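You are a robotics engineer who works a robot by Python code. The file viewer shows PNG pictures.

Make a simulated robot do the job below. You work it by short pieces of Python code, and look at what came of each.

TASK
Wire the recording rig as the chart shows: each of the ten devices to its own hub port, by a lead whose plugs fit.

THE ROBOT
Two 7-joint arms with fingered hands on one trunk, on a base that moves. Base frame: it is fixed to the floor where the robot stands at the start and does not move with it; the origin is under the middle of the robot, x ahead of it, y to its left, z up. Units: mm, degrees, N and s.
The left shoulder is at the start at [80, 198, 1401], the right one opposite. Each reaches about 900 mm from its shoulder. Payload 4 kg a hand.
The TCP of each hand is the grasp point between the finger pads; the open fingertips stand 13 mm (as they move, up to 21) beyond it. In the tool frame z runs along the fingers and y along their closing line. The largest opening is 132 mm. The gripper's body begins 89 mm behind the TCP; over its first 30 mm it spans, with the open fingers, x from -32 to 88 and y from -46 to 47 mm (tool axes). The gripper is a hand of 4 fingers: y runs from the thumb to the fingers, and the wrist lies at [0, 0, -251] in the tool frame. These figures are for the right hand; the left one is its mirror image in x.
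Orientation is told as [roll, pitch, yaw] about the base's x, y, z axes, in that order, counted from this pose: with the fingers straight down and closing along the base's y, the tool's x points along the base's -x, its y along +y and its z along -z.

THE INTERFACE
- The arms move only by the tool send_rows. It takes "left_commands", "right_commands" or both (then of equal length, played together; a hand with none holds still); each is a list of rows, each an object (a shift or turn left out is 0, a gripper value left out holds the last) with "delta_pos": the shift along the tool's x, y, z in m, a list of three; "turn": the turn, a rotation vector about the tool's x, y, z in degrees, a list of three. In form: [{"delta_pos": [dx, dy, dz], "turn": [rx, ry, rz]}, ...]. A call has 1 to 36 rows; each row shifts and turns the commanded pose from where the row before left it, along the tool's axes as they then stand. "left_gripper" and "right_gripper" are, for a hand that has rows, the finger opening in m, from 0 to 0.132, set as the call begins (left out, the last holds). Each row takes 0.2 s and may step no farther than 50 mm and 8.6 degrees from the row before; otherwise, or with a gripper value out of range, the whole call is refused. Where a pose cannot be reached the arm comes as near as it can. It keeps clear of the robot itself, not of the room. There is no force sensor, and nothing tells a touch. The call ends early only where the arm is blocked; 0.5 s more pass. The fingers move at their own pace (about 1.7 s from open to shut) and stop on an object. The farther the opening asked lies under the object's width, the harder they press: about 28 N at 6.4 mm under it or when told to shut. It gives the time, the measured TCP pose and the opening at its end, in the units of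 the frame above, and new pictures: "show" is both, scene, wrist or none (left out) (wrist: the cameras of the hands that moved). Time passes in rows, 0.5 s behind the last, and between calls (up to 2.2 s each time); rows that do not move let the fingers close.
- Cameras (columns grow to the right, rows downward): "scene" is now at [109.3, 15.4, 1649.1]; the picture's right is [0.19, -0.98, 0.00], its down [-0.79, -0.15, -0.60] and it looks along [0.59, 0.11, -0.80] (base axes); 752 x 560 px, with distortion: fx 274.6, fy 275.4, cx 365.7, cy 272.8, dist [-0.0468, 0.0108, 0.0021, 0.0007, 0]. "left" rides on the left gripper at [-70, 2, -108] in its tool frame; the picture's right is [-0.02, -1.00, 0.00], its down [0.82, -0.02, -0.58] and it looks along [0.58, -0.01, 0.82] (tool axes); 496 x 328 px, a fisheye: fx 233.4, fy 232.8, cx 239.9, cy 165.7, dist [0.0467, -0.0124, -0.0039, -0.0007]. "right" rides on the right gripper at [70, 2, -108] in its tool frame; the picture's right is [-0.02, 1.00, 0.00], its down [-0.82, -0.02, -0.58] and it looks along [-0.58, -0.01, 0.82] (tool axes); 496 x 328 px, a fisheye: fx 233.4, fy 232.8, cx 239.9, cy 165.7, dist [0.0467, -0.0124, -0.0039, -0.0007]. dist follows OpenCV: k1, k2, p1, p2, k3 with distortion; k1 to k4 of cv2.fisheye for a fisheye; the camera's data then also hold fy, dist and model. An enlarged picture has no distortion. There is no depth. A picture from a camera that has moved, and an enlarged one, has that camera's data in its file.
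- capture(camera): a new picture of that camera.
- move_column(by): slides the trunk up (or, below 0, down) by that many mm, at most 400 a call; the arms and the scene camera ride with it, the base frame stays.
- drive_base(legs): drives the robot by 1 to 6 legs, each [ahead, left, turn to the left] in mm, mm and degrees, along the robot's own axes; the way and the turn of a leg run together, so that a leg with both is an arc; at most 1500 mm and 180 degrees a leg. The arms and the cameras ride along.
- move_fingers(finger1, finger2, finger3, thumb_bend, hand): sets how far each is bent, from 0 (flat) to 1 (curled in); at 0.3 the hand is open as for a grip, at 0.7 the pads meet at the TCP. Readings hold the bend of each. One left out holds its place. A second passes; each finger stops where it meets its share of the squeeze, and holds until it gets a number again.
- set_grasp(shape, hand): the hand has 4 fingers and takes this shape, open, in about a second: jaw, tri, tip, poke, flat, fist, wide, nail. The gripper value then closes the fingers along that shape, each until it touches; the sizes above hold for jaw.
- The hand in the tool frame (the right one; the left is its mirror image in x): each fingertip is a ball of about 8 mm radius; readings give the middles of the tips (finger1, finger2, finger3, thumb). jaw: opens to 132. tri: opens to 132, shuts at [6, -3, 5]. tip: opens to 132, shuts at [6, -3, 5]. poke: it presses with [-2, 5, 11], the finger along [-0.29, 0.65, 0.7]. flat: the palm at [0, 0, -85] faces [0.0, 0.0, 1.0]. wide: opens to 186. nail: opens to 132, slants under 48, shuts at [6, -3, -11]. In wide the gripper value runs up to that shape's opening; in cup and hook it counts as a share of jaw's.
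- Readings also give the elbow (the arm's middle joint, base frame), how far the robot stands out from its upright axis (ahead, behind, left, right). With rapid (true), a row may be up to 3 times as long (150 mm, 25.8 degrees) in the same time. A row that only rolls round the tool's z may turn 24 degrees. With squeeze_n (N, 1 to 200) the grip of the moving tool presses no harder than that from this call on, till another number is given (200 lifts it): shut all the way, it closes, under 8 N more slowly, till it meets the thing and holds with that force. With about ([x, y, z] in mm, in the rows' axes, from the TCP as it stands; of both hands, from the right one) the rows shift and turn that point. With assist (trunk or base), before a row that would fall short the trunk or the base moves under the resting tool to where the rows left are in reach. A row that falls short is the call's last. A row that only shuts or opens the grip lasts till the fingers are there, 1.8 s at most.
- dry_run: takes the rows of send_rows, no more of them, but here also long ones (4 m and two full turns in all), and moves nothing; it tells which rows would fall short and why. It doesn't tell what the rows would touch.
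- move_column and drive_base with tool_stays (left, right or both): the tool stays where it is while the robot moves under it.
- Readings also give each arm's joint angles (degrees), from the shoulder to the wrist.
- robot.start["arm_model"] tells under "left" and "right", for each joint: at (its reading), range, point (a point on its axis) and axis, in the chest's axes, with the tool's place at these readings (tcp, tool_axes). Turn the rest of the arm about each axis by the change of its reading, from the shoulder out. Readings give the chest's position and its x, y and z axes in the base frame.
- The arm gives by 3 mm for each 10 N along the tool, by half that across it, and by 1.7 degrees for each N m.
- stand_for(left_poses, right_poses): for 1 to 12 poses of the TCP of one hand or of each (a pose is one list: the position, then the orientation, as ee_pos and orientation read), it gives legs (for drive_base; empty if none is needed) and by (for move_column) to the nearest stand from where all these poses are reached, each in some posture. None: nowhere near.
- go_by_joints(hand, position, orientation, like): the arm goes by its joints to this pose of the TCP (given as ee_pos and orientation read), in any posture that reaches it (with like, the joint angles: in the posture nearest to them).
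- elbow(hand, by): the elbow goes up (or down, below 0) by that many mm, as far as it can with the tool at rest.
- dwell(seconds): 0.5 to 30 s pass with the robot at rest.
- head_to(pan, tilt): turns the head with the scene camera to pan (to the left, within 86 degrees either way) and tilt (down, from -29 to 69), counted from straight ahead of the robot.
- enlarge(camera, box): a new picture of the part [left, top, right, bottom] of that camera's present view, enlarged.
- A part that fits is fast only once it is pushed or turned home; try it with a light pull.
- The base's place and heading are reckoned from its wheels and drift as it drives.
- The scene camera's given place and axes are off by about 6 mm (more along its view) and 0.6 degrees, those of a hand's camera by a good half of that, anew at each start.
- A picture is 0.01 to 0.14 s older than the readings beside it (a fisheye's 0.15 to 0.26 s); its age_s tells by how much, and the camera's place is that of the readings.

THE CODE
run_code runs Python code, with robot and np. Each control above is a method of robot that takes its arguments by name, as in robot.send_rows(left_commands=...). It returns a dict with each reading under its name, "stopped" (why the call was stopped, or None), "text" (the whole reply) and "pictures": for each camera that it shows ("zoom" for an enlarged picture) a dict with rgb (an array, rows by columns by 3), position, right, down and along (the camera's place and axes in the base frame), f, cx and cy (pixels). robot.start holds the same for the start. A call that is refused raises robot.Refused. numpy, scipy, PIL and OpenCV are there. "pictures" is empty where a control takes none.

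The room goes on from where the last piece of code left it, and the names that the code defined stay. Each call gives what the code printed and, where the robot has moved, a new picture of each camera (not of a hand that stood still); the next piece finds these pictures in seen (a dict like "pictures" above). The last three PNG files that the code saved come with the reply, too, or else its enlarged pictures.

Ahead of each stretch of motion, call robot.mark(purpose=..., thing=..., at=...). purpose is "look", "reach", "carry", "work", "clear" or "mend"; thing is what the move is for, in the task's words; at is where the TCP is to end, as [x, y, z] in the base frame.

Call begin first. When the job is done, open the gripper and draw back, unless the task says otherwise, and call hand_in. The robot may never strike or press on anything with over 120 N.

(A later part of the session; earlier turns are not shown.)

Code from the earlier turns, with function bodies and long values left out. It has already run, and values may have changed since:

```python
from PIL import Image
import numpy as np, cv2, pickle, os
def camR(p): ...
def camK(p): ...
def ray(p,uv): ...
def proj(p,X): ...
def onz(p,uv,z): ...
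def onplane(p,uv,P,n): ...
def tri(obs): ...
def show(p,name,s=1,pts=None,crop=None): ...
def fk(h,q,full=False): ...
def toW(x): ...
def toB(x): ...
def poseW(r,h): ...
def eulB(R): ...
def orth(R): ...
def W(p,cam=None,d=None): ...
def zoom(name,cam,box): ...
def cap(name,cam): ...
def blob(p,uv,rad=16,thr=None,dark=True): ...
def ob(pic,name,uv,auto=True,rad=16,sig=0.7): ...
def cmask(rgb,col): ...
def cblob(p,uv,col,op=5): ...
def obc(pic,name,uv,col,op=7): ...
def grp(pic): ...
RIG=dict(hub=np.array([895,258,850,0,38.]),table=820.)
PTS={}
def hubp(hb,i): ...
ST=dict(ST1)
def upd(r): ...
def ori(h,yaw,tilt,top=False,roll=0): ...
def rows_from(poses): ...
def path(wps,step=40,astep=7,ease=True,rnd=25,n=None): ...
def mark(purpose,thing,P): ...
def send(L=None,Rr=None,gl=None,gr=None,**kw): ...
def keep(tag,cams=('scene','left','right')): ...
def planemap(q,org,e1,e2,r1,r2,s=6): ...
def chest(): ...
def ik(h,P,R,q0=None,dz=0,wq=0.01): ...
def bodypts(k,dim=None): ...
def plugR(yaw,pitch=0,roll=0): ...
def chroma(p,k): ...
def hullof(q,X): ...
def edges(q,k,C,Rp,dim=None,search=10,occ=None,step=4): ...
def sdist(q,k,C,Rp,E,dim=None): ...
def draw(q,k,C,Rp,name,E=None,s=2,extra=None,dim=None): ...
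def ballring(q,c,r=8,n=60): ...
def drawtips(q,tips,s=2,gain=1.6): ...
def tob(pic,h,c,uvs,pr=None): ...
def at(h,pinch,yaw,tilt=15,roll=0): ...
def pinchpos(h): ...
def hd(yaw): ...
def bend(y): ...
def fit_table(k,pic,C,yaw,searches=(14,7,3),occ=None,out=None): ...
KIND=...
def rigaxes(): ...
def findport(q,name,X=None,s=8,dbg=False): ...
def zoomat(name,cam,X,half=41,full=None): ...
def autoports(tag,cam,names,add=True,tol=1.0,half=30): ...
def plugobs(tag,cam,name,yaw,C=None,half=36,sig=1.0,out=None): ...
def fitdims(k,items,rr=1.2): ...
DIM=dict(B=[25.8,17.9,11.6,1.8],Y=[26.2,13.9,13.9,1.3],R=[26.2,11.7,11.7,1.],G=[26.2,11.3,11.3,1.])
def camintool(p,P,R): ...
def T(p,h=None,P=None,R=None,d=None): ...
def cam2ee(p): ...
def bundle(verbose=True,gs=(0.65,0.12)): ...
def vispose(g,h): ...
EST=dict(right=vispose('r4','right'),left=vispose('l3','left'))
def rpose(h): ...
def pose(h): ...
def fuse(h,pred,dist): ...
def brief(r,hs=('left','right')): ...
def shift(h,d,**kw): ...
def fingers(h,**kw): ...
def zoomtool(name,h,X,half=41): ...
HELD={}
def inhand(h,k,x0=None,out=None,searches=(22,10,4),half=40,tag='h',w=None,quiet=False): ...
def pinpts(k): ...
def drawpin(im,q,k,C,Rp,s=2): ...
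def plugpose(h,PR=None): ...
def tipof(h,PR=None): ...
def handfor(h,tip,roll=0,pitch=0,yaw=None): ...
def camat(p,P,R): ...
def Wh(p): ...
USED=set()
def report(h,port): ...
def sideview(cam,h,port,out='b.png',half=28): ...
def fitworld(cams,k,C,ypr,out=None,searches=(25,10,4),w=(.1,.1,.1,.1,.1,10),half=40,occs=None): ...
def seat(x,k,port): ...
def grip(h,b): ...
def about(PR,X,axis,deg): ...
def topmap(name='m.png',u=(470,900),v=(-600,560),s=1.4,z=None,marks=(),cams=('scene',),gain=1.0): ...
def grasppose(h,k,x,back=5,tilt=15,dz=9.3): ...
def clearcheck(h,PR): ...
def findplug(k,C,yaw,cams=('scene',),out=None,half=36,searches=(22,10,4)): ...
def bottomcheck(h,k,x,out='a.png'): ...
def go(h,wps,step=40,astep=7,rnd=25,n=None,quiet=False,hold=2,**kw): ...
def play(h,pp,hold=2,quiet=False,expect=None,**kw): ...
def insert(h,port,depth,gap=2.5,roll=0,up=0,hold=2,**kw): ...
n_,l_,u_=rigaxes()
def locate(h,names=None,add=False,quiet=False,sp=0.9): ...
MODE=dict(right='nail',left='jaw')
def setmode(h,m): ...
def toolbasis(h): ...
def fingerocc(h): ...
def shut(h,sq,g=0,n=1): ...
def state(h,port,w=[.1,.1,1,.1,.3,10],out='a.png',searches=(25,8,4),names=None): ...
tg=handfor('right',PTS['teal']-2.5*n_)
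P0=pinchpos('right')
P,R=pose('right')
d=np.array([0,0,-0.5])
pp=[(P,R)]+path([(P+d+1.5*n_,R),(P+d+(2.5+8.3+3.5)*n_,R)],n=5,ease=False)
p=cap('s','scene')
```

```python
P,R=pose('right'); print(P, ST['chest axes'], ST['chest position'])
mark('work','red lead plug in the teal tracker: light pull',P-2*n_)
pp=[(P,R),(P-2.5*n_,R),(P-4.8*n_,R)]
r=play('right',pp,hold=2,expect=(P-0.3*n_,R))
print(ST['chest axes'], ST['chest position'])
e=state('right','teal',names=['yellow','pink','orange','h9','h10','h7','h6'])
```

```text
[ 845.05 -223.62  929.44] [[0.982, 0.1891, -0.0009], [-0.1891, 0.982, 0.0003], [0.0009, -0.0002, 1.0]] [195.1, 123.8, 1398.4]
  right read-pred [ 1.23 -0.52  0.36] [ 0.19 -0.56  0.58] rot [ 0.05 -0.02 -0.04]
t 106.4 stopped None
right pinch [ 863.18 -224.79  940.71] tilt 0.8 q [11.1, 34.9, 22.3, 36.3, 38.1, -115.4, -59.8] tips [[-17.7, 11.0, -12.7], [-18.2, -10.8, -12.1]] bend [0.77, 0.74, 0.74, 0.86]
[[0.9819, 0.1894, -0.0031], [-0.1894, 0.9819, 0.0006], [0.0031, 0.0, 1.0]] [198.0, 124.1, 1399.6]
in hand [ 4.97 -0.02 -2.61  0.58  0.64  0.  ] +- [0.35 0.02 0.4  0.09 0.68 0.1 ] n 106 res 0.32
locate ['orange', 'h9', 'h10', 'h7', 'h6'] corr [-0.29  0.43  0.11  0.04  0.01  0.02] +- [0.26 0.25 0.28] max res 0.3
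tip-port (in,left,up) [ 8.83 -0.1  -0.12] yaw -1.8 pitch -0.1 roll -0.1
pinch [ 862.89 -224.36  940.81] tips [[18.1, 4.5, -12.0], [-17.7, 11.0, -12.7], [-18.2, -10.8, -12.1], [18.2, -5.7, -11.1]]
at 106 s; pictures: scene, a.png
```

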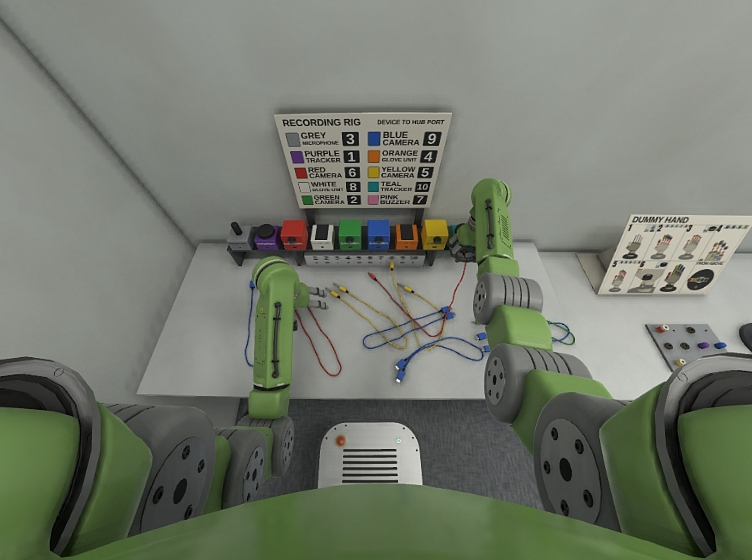

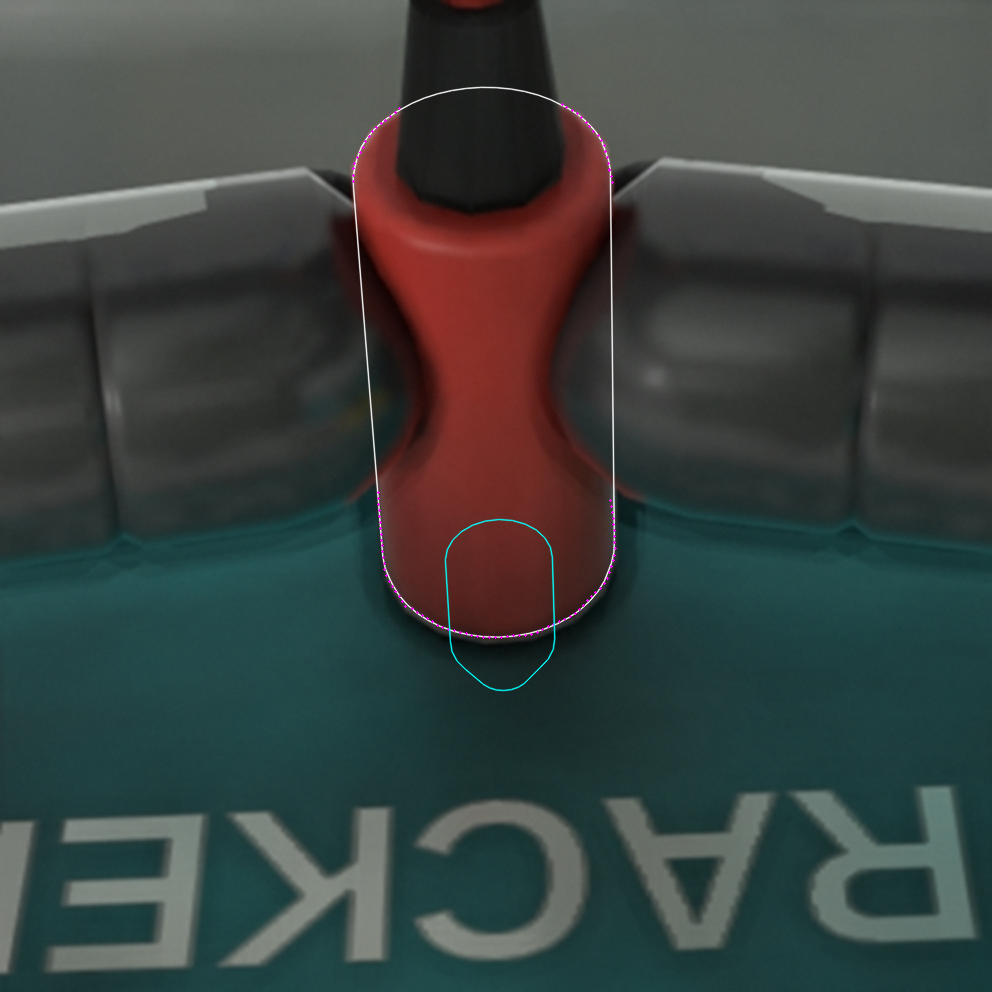

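```python
USED.add('teal'); HELD.pop('right',None)
x=findplug('R',[845,72],40); PTS['R2a']=x[:3]; XR=x
p0=pinchpos('right')
mark('clear','red lead plug in the teal tracker',p0+[-15,0,25])
r=shut('right',24,g=24)
P,R=pose('right'); EST['right']=(P-2*n_,R)
tgt=x[:3]-72*hd(x[3]); tgt[2]=872
mark('reach','free end of the red lead',tgt)
r=go('right',[at('right',p0+[-14,0,26],0,0),at('right',[805,-120,950],15,0),at('right',tgt,x[3],0)],step=42,rnd=30,hold=2)
topmap('a.png',u=(700,900),v=(-80,200),s=4,cams=('right',),gain=1.2)
```

```text
plug [841.57  69.31 826.21  40.58  -0.     0.  ] n [42] res 0.57
t 107.6 w 25.3 [[17.4, 20.2, -11.1], [-17.8, 20.9, -10.2], [-18.0, -20.7, -10.5], [17.8, -19.8, -9.8]]
  right read-pred [0.87 0.54 1.9 ] [-0.42  0.2   0.25] rot [ 0.01  0.38 -0.22]
t 110.8 stopped None
right pinch [787.19  22.73 872.8 ] tilt 0.4 q [-14.4, 16.5, 27.0, 48.1, 36.8, -112.2, -79.4] tips [[-17.8, 20.9, -10.2], [-17.8, -19.5, -10.6]] bend [0.68, 0.68, 0.68, 0.52]
at 111 s; pictures: scene, right, a.png
```

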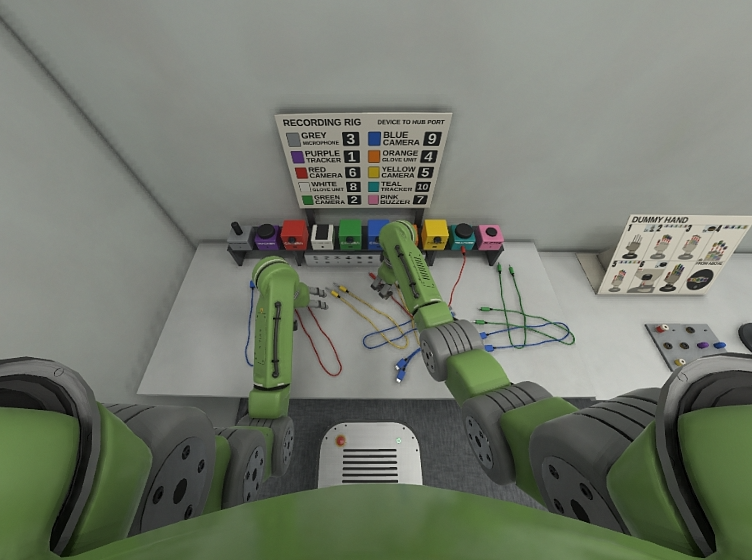

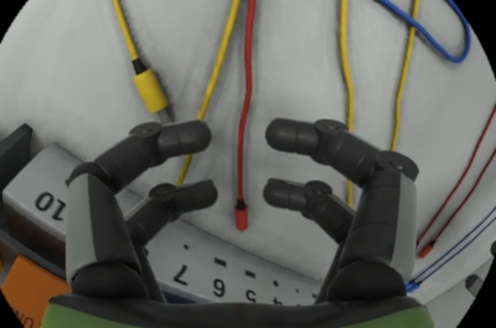

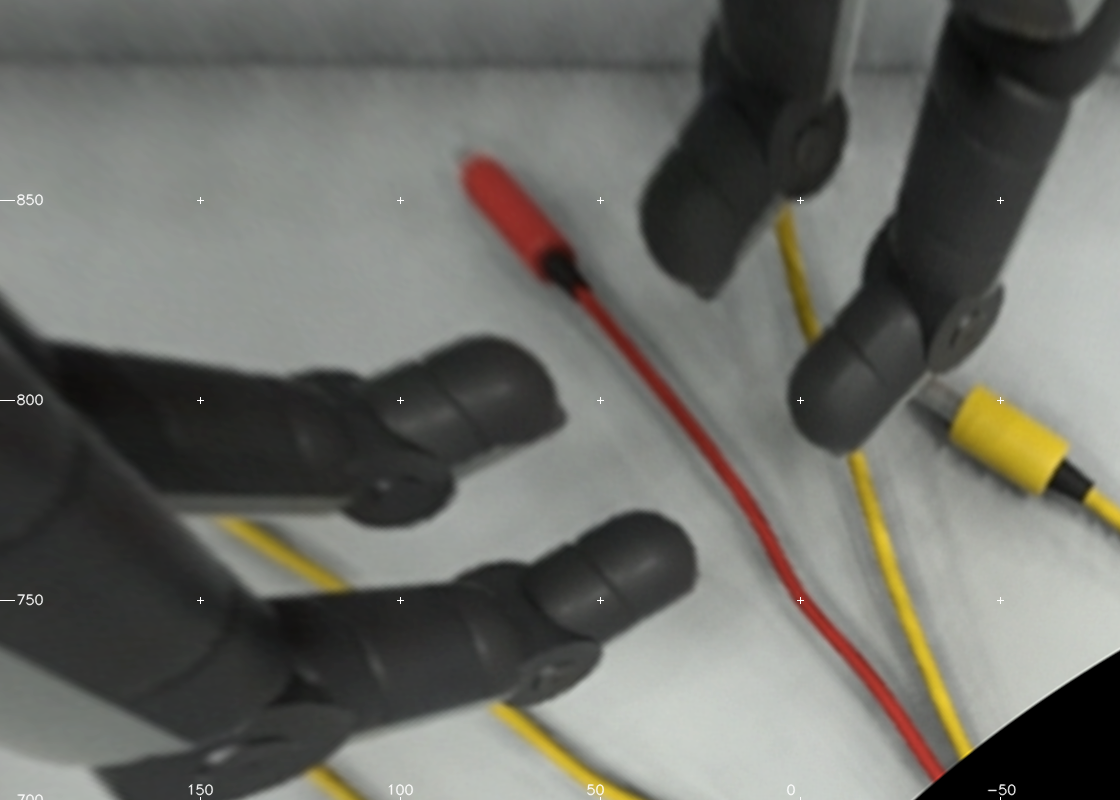

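```python
p=zoom('fz','right',[40,90,440,328]); q=T(p); print(p['rgb'].shape,q['position'])
# rear fingers in their middle plane x=+18, front fingers in x=-18
im1=planemap(q,np.array([18.,0,0]),np.array([0,1.,0]),np.array([0,0,1.]),(-95,95),(-85,15),6)
im2=planemap(q,np.array([-18.,0,0]),np.array([0,1.,0]),np.array([0,0,1.]),(-95,95),(-85,15),6)
def grid(im):
    im=np.clip(im*1.8,0,255).astype(np.uint8).copy()
    for y in range(-90,91,10):
        for z in range(-80,11,10): cv2.drawMarker(im,(int((y+95)*6),int((z+85)*6)),(255,255,0) if y%50 or z%50 else (255,0,255),cv2.MARKER_CROSS,5,1)
    return im
Image.fromarray(np.vstack([grid(im1),grid(im2)])).save('a.png')
show(cap('l','left'),'b.png',s=2)
print(ST['right_fingertips'])
```

```text
(496, 496, 3) [  69.79    2.25 -107.26]
[[17.4, 20.2, -11.1], [-17.8, 20.9, -10.2], [-17.8, -19.5, -10.6], [17.8, -19.8, -9.8]]
at 111 s; pictures: a.png, b.png
```

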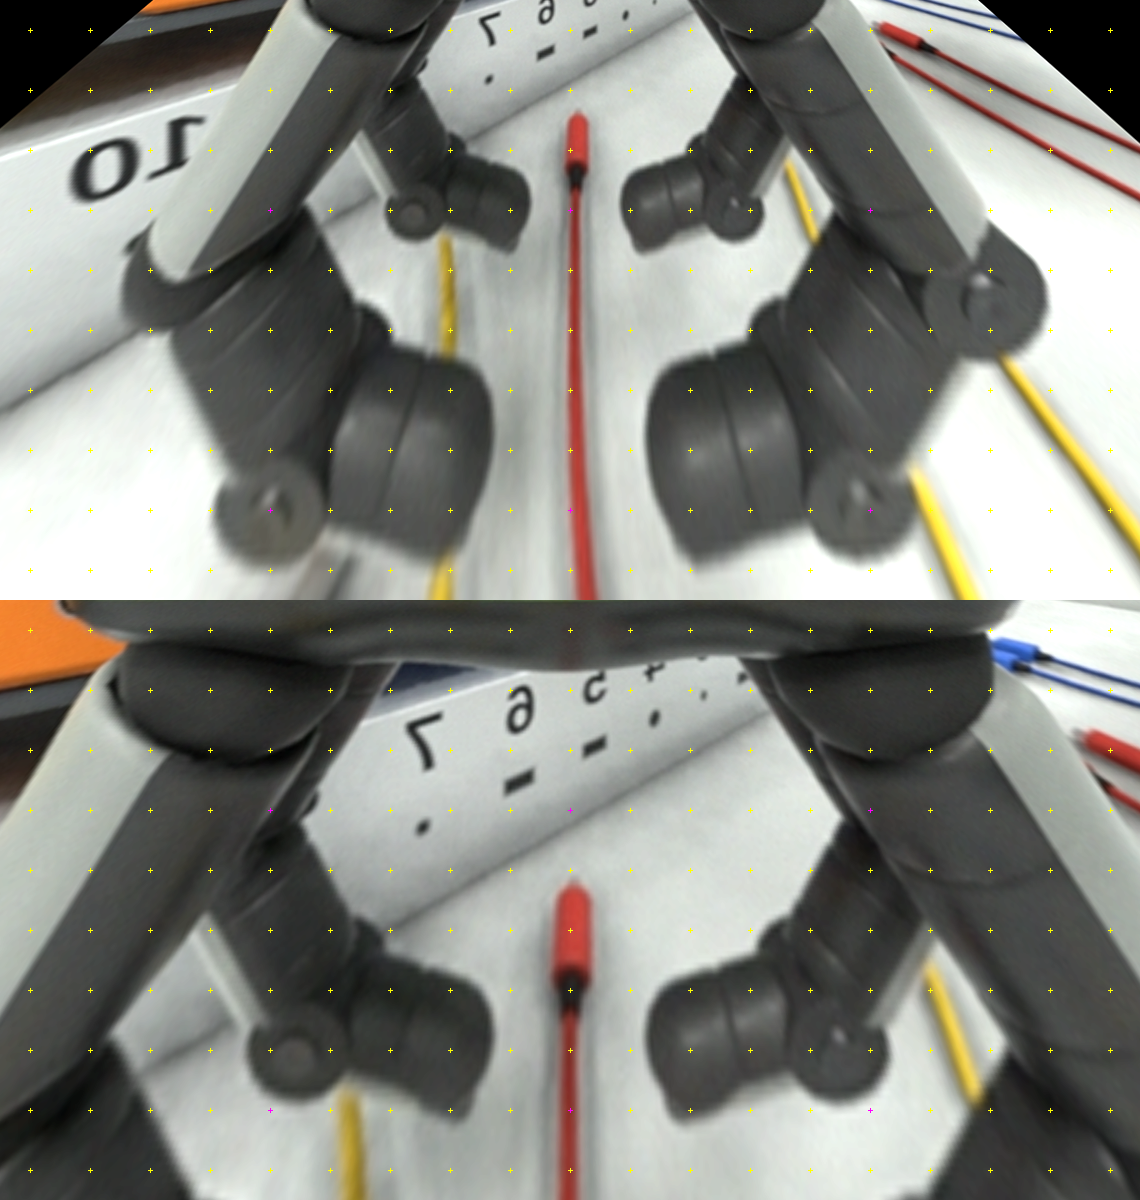

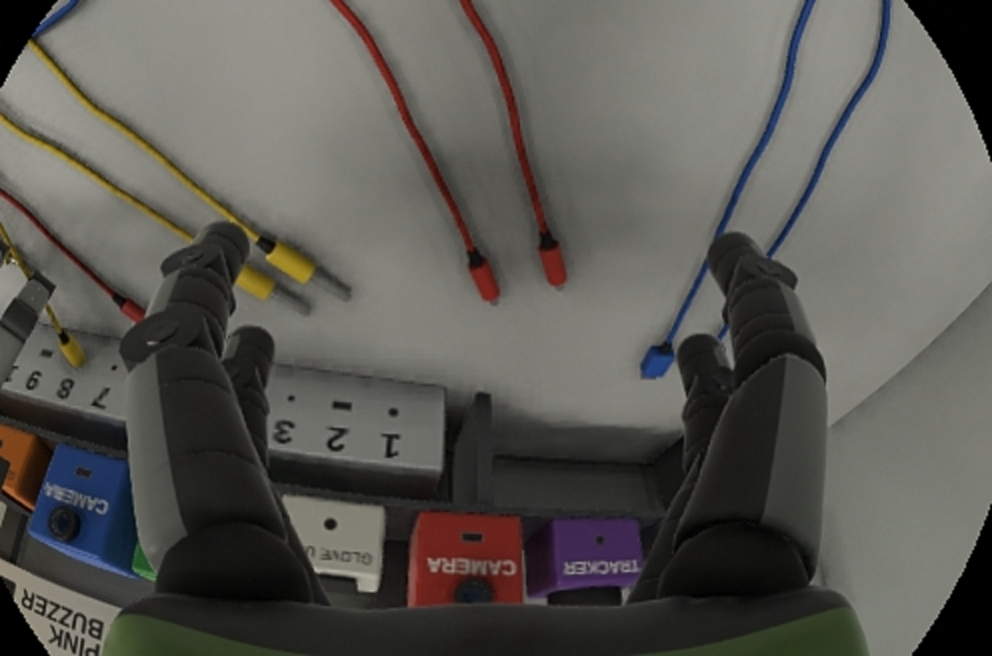

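```python
locate('right')
x=findplug('R',XR[:3],XR[3],cams=('right',),out='a.png',half=25); XR=x
def handpts(h,PR,op=24,mode=None):
    "balls (centre, radius) along the fingers for a given opening, table frame"
    mode=mode or MODE[h]; P,R=PR; yt=op/2+8; out=[]
    if mode=='nail': ch=[(yt,-11,8),(yt+20,-20,7.6),(50+(yt-11)*0.55,-50,8.5),(30,-95,11)]
    else: ch=[(yt,5,8),(yt+15.5,-10.5,7.6),(yt+22,-43,8.5),(30,-95,11)]
    ch=np.array(ch,float); seg=np.concatenate([np.linspace(a,b,7) for a,b in zip(ch[:-1],ch[1:])])
    for xs in(-18,18):
        for dx in(-3,3):
            for sg in(1,-1):
                out.append(np.c_[np.full(len(seg),xs+dx),sg*seg[:,0],seg[:,1],seg[:,2]])
    o=np.concatenate(out); return P+o[:,:3]@R.T,o[:,3]
def segdist(X,a,b):
    t=np.clip((X-a)@(b-a)/((b-a)@(b-a)),0,1); return np.linalg.norm(X-a-t[:,None]*(b-a),axis=1)
def clearance(h,PR,op=24,plugs=(),skip=()):
    X,r=handpts(h,PR,op); res={}
    res['face']=float((-(X-PTS['h5'])@n_-r).min()); res['table']=float((X[:,2]-r-RIG['table']).min())
    def pl(k,C,a):
        L,w,hh,_=DIM[k]; l=np.array([-a[1],a[0],0]); d=X-C; e=np.c_[d@a,d@l,d[:,2]]
        if k=='B': return float((np.linalg.norm(np.maximum(abs(e)-[L/2,w/2,hh/2],0),axis=1)-r).min())
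        return float((np.hypot(np.maximum(abs(e[:,0])-L/2,0),np.maximum(np.hypot(e[:,1],e[:,2])-w/2,0))-r).min())
    for p in USED:
        if p in skip: continue
        d=pl(KIND[p],PTS[p]-n_*13.1,n_)
        if d<25: res[p]=d
    for nm,k,x in plugs: res[nm]=pl(k,x[:3],hd(x[3]))
    print('clearance',{k:round(v,1) for k,v in res.items()}); return res
for yaw in(40,36,33,30):
    G=x[:3]-8*hd(x[3]); G[2]=RIG['table']+9
    clearance('right',at('right',G,yaw,0),23)
```

```text
locate ['h3', 'h4', 'h5', 'h6', 'h7'] corr [-0.32  0.16 -0.14  0.01  0.   -0.  ] +- [0.31 0.17 0.27] max res 0.5
plug [841.91  68.92 826.21  40.74   0.    -0.  ] n [177] res 0.19
clearance {'face': 1.9, 'table': 0.7, 'h8': 6.0}
clearance {'face': 4.7, 'table': 0.7, 'h8': 6.2}
clearance {'face': 7.0, 'table': 0.7, 'h8': 4.9}
clearance {'face': 9.3, 'table': 0.7, 'h8': 3.7}
at 111 s; pictures: a.png
```

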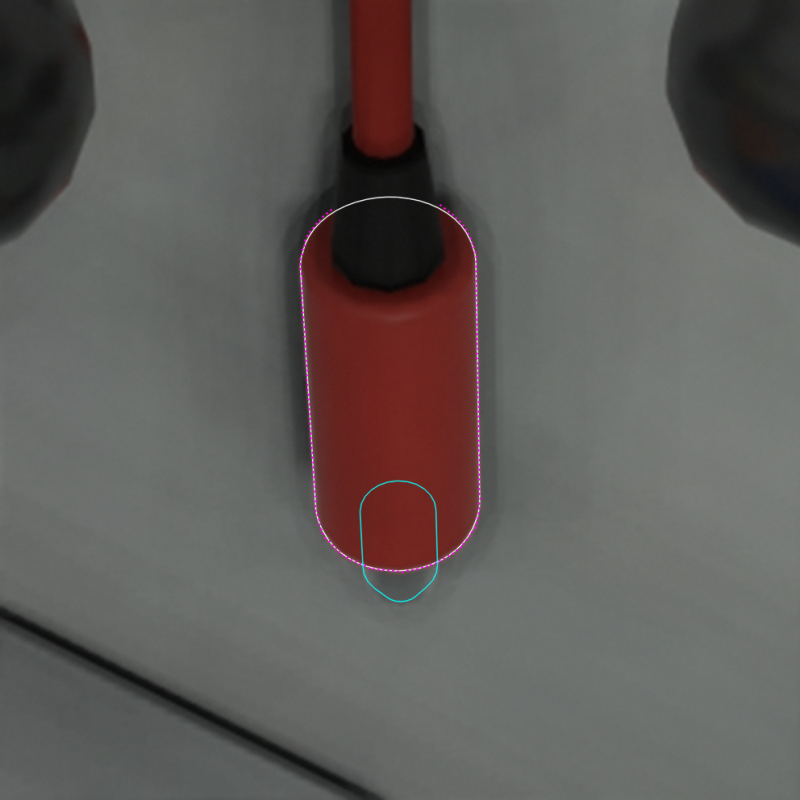

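```python
x=XR; G=x[:3]-7*hd(x[3]); G[2]=RIG['table']+9; yw=35.5
mark('reach','free plug of the red lead',at('right',G,yw,0)[0])
r=go('right',[at('right',G-6*hd(yw)+[0,0,36],yw,0),at('right',G,yw,0)],step=16,rnd=14,hold=2)
locate('right'); print(pinchpos('right'),G, ST['right_fingertips'])
bottomcheck('right','R',x)
```

```text
right read-pred [1.87 0.   0.59] [ 2.87  2.27 -1.5 ] rot [-0.62 -0.69 -0.03]
t 113.1 stopped None
right pinch [837.74  65.07 829.13] tilt 0.9 q [-17.9, 51.0, -1.9, 20.1, 22.4, -81.3, -84.1] tips [[-17.8, 20.9, -10.2], [-17.8, -19.5, -10.6]] bend [0.68, 0.68, 0.68, 0.53]
locate ['h4', 'h5', 'h6', 'h7', 'h9'] corr [ 0.93  0.3   0.35 -0.06  0.   -0.02] +- [0.1  0.08 0.11] max res 0.6
[838.67  65.38 829.47] [836.6   64.35 829.31] [[17.4, 20.2, -11.1], [-17.8, 20.9, -10.2], [-17.8, -19.5, -10.6], [18.4, -19.8, -9.5]]
expected [ 4.68  1.05 -3.25]
in hand [ 4.19  0.97 -2.85  5.37  0.89 -0.  ] +- [0.13 0.01 0.14 0.07 0.3  0.1 ] n 209 res 0.16
at 113 s; pictures: scene, right, a.png
```

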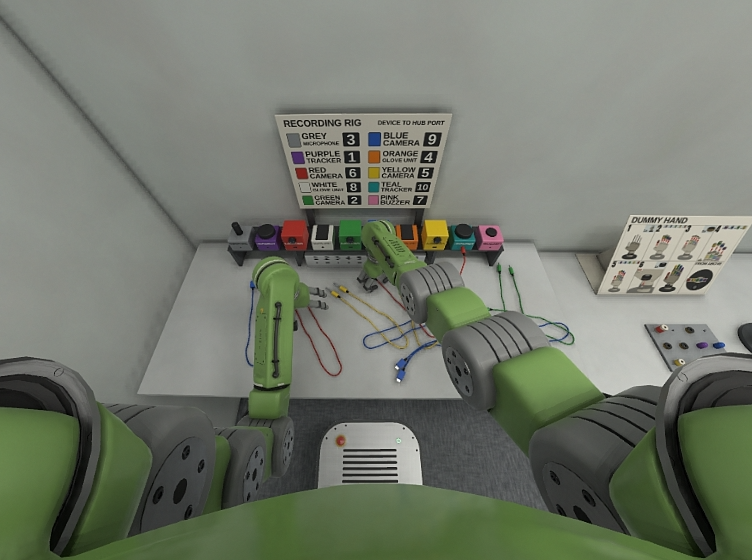

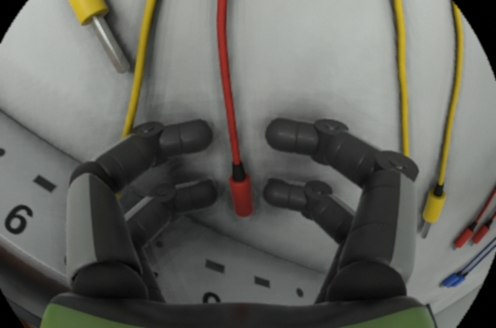

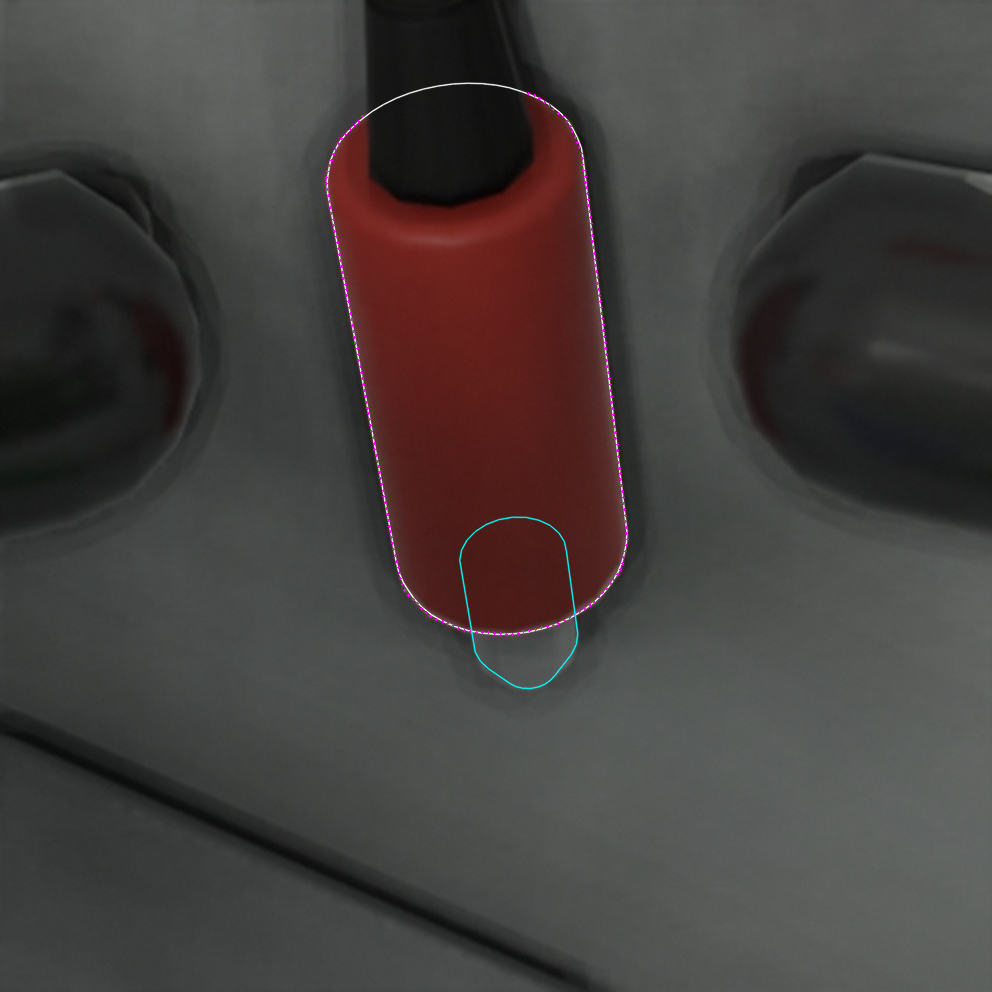

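```python
def liftrows(h,n=3,d=8,side=None,**kw):
    P,R=pose(h); s=np.zeros(3) if side is None else np.array(side,float)
    return [(P+np.array([0,0,d*i])+s*max(0,i-1),R) for i in range(n+1)]
r=shut('right',5)
mark('carry','red lead plug to hub port 10',PTS['h10']-45*n_)
pp=liftrows('right',3,8,side=[-3,0,0]); r=play('right',pp,hold=0,quiet=True)
r=shut('right',24)
x=inhand('right','R',np.array([4.2,0,-2.5,3,1,0]),out='a.png',w=[.1,.1,1,.1,.3,10],searches=(30,10,4))
```

```text
t 114.8 w 3.1 [[17.1, 5.6, -10.1], [-18.3, 11.6, -12.7], [-18.7, -12.6, -11.4], [18.7, -8.1, -10.2]]
  right read-pred [ 0.09 -0.84 -1.72] [-1.1  -1.48 -2.26] rot [0.45 0.18 0.09]
t 116.6 w 1.0 [[17.3, 5.0, -11.0], [-17.2, 10.3, -12.1], [-18.2, -11.8, -11.8], [19.6, -7.9, -10.6]]
in hand [ 4.68  0.2  -2.15  2.76  1.57 -0.  ] +- [0.32 0.02 0.36 0.09 0.66 0.1 ] n 110 res 0.24
at 117 s; pictures: scene, right, a.png
```

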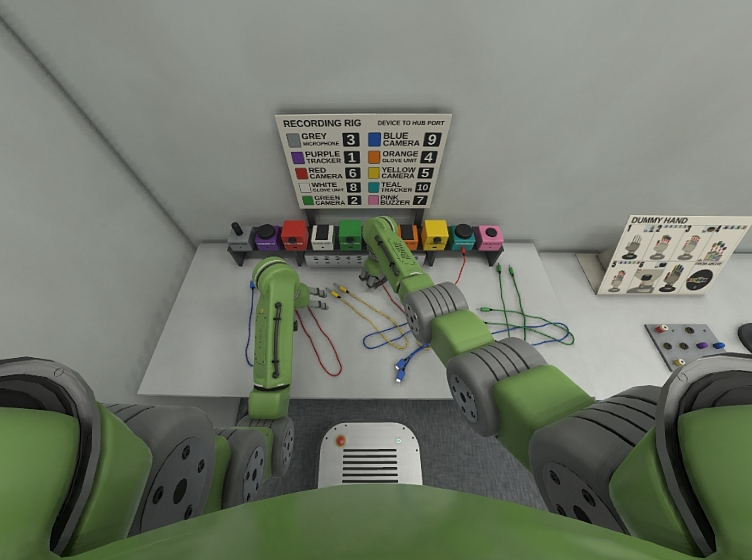

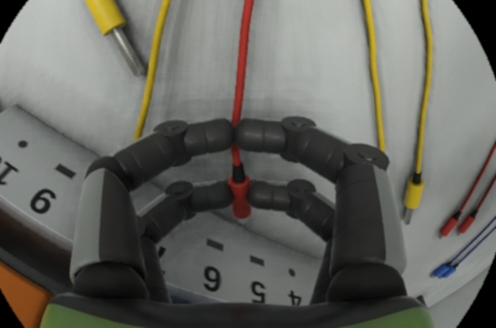

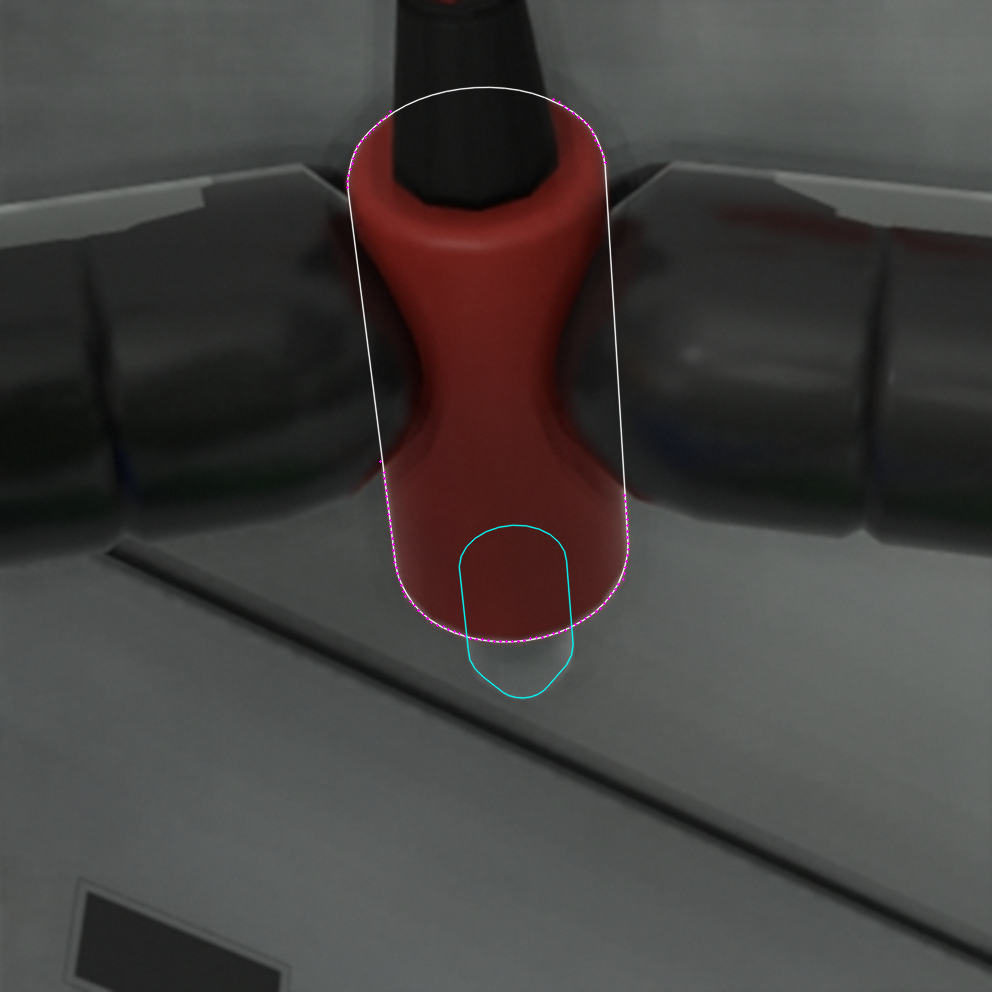

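```python
tgt=handfor('right',PTS['h10']-7*n_)
print(pinchpos('right'))
mark('carry','red lead plug to hub port 10',tgt[0])
r=go('right',[at('right',[824,52,875],28,0),at('right',[828,-45,876],3,0),(tgt[0]+[-6,0,4],tgt[1]),tgt],step=30,rnd=22,hold=2)
e=state('right','h10')
```

```text
[832.46  64.8  852.62]
  right read-pred [-0.57 -0.84 -2.03] [-0.37 -0.82 -1.78] rot [0.24 0.5  0.1 ]
t 118.8 stopped None
right pinch [849.14 -74.42 851.14] tilt 2.1 q [-4.1, 36.9, 13.2, 29.1, 30.0, -97.3, -53.1] tips [[-17.2, 10.3, -12.1], [-18.2, -11.8, -11.8]] bend [0.76, 0.74, 0.74, 0.61]
in hand [ 4.83 -0.12 -2.09  0.94  1.9  -0.  ] +- [0.33 0.02 0.37 0.1  0.68 0.1 ] n 109 res 0.24
locate ['h4', 'h5', 'h6', 'h10'] corr [-0.15  0.39 -0.8   0.04  0.   -0.07] +- [0.21 0.1  0.19] max res 0.4
tip-port (in,left,up) [-7.25 -1.19 -2.25] yaw -1.8 pitch -0.2 roll 0.2
pinch [848.99 -74.07 850.33] tips [[17.6, 5.2, -10.2], [-17.2, 10.3, -12.1], [-18.2, -11.8, -11.8], [19.6, -7.9, -10.6]]
at 119 s; pictures: scene, right, a.png
```

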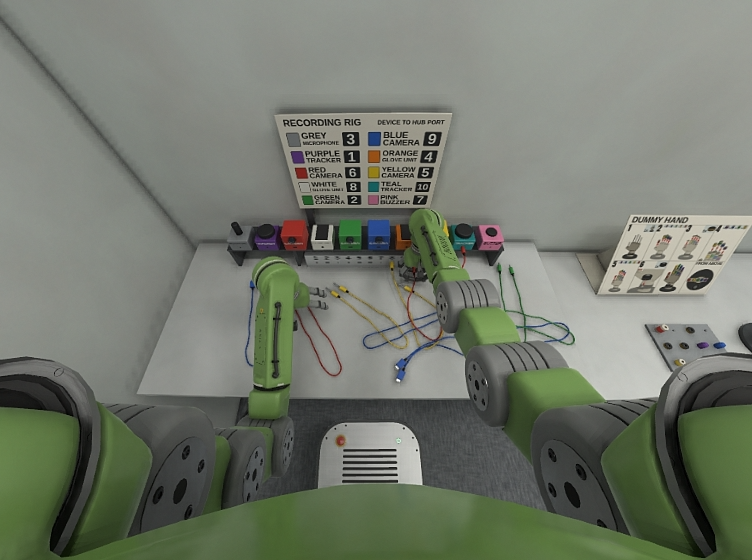

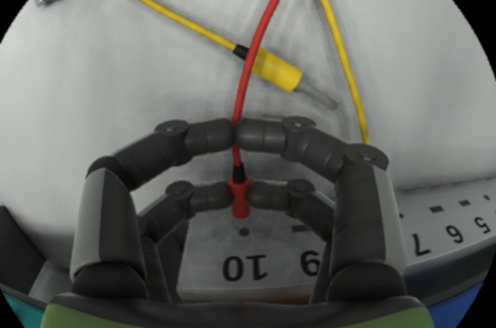

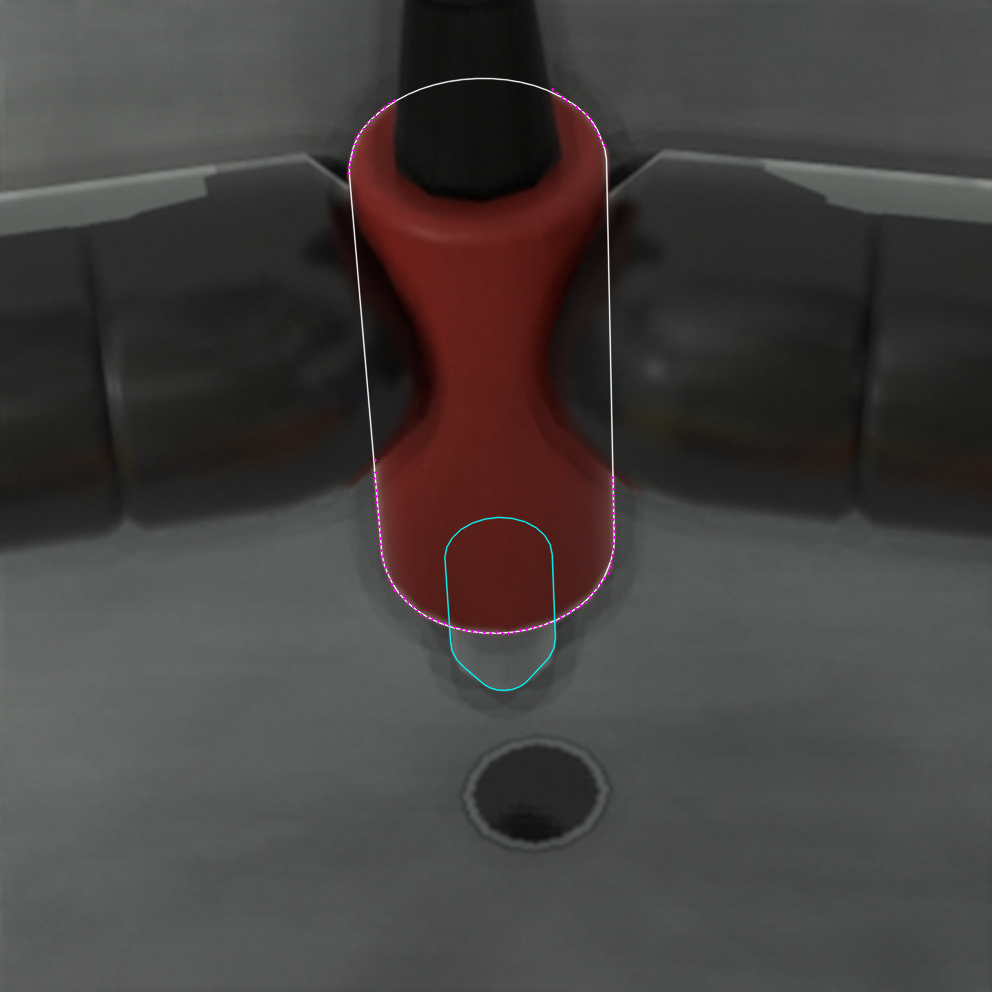

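```python
mark('work','red lead plug into hub port 10',handfor('right',PTS['h10']+8.3*n_)[0])
r=insert('right','h10',11.8,up=0.3,expect=handfor('right',PTS['h10']+8.5*n_))
print(ST['chest axes'][2])
e=state('right','h10')
```

```text
right read-pred [ 0.96 -1.28 -1.6 ] [ 0.88 -2.04 -0.46] rot [-0.25 -0.58  0.18]
t 120.7 stopped None
right pinch [865.02 -74.51 852.23] tilt 1.3 q [-4.0, 47.6, 3.9, 22.8, 26.5, -90.0, -58.1] tips [[-17.2, 10.3, -12.1], [-18.2, -11.8, -11.8]] bend [0.76, 0.74, 0.74, 0.61]
[0.0003, 0.0006, 1.0]
in hand [ 4.04  0.12 -1.65  2.36  3.83  0.  ] +- [0.3  0.02 0.34 0.09 0.66 0.1 ] n 111 res 0.23
locate ['h5', 'h6', 'h7'] corr [-0.58 -0.22 -0.23  0.    0.    0.01] +- [0.36 0.35 0.34] max res 0.4
tip-port (in,left,up) [7.44 0.03 0.94] yaw 1.6 pitch 2.5 roll -0.2
pinch [864.44 -74.72 852.  ] tips [[17.6, 5.2, -10.2], [-17.2, 10.3, -12.1], [-18.2, -11.8, -11.8], [19.6, -7.9, -10.6]]
at 121 s; pictures: scene, right, a.png
```

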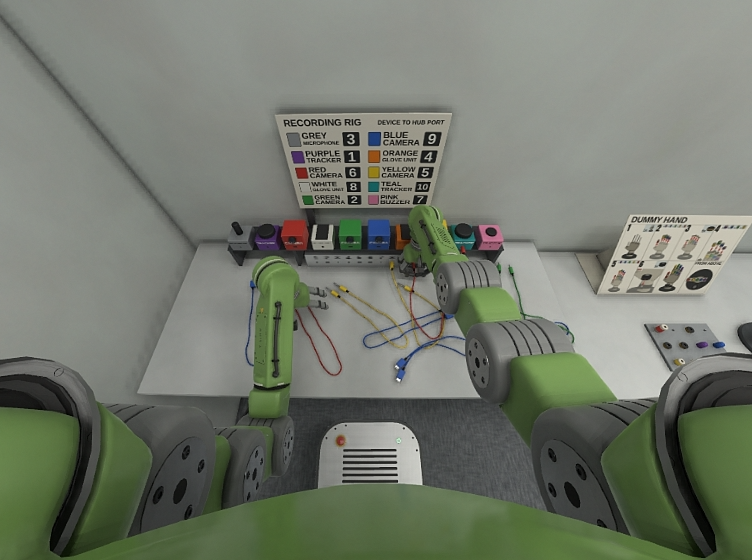

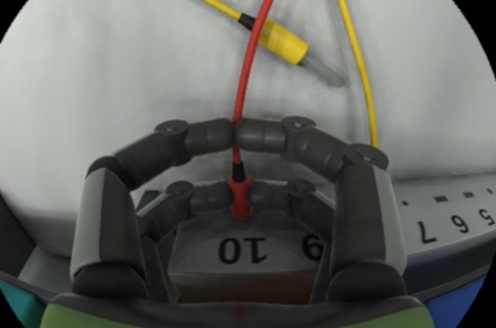

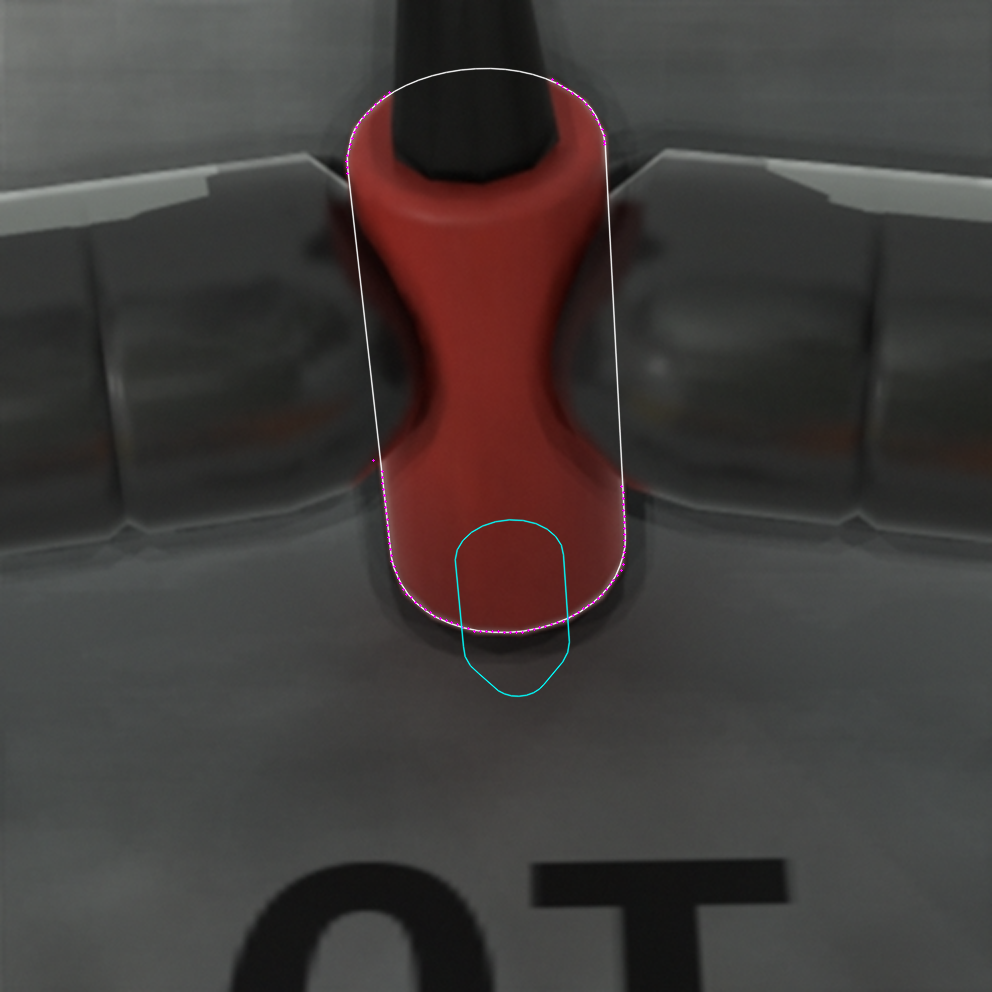

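```python
sideview('left','right','h10',out='a.png',half=16)
sideview('scene','right','h10',out='b.png')
```

```text
at 121 s; pictures: a.png, b.png
```

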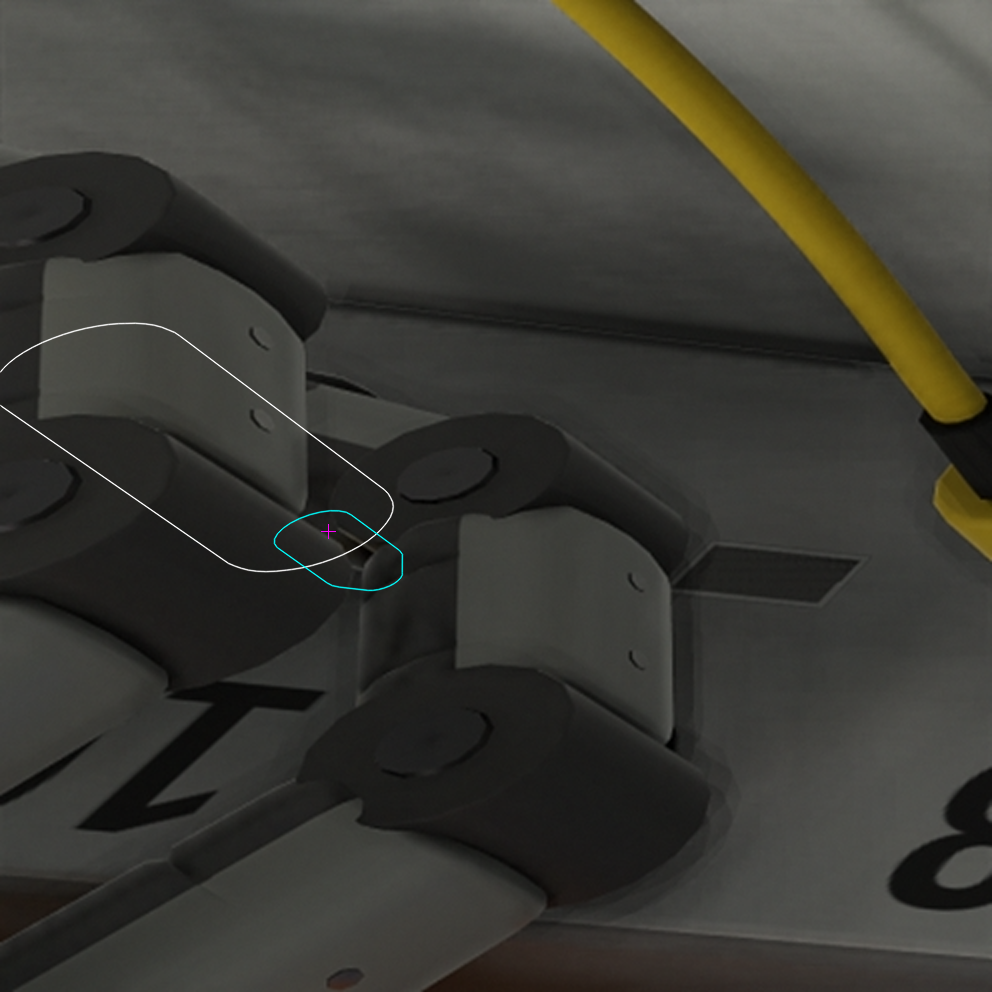

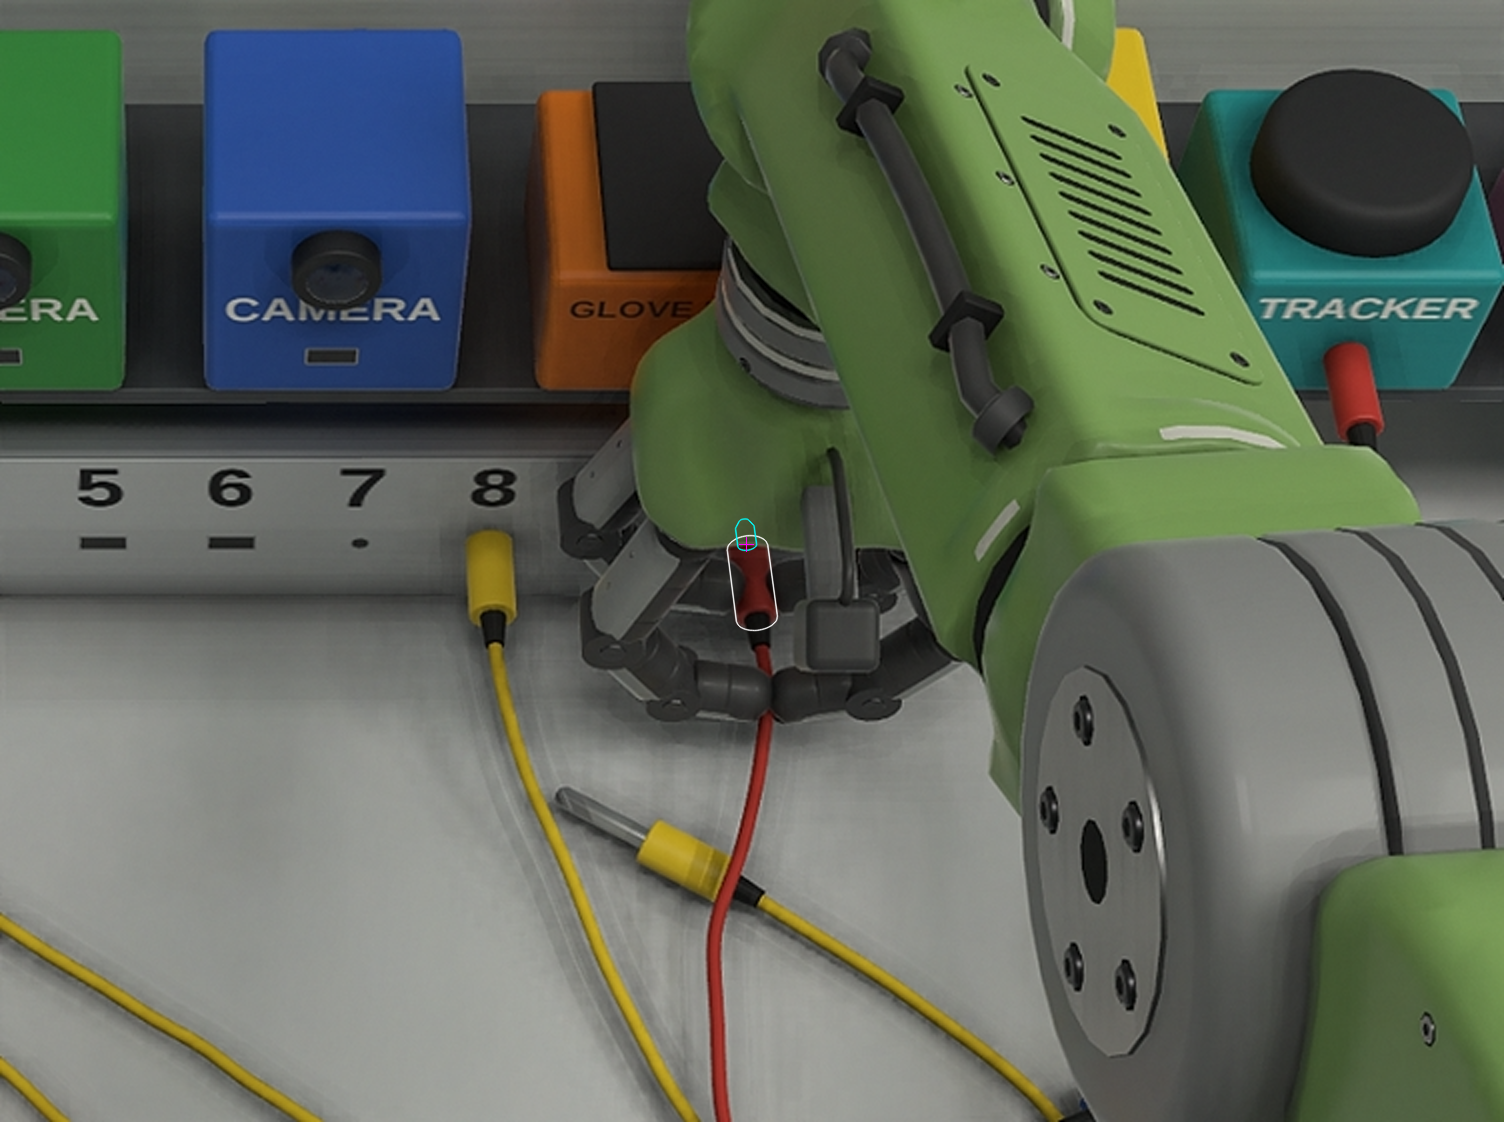

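```python
P,R=pose('right')
r=play('right',[(P,R),(P+[0.8,0.7,1.2],R),(P+[2.0,0.8,1.5],R)],hold=2,expect=(P+[0.6,0.6,0.8],R))
print(ST['chest axes'][2])
e=state('right','h10')
```

```text
right read-pred [ 1.08 -0.74 -1.61] [-0.58 -0.67 -1.1 ] rot [ 0.06 -0.09 -0.  ]
t 121.6 stopped None
right pinch [865.13 -74.44 852.24] tilt 1.2 q [-4.1, 47.6, 3.9, 22.8, 26.5, -89.9, -58.1] tips [[-17.2, 10.3, -12.1], [-18.2, -11.8, -11.8]] bend [0.76, 0.74, 0.74, 0.61]
[0.0002, 0.0004, 1.0]
in hand [ 3.95  0.04 -1.71  1.88  2.22  0.  ] +- [0.31 0.02 0.35 0.09 0.65 0.1 ] n 112 res 0.26
locate ['h5', 'h6', 'h7'] corr [ 0.46 -0.05  0.03  0.01  0.   -0.02] +- [0.36 0.35 0.34] max res 0.3
tip-port (in,left,up) [ 8.53 -0.    0.59] yaw 1.1 pitch 1.0 roll -0.2
pinch [865.59 -74.49 852.27] tips [[17.6, 5.2, -10.2], [-17.2, 10.3, -12.1], [-18.2, -11.8, -11.8], [19.6, -7.9, -10.6]]
at 122 s; pictures: scene, a.png
```

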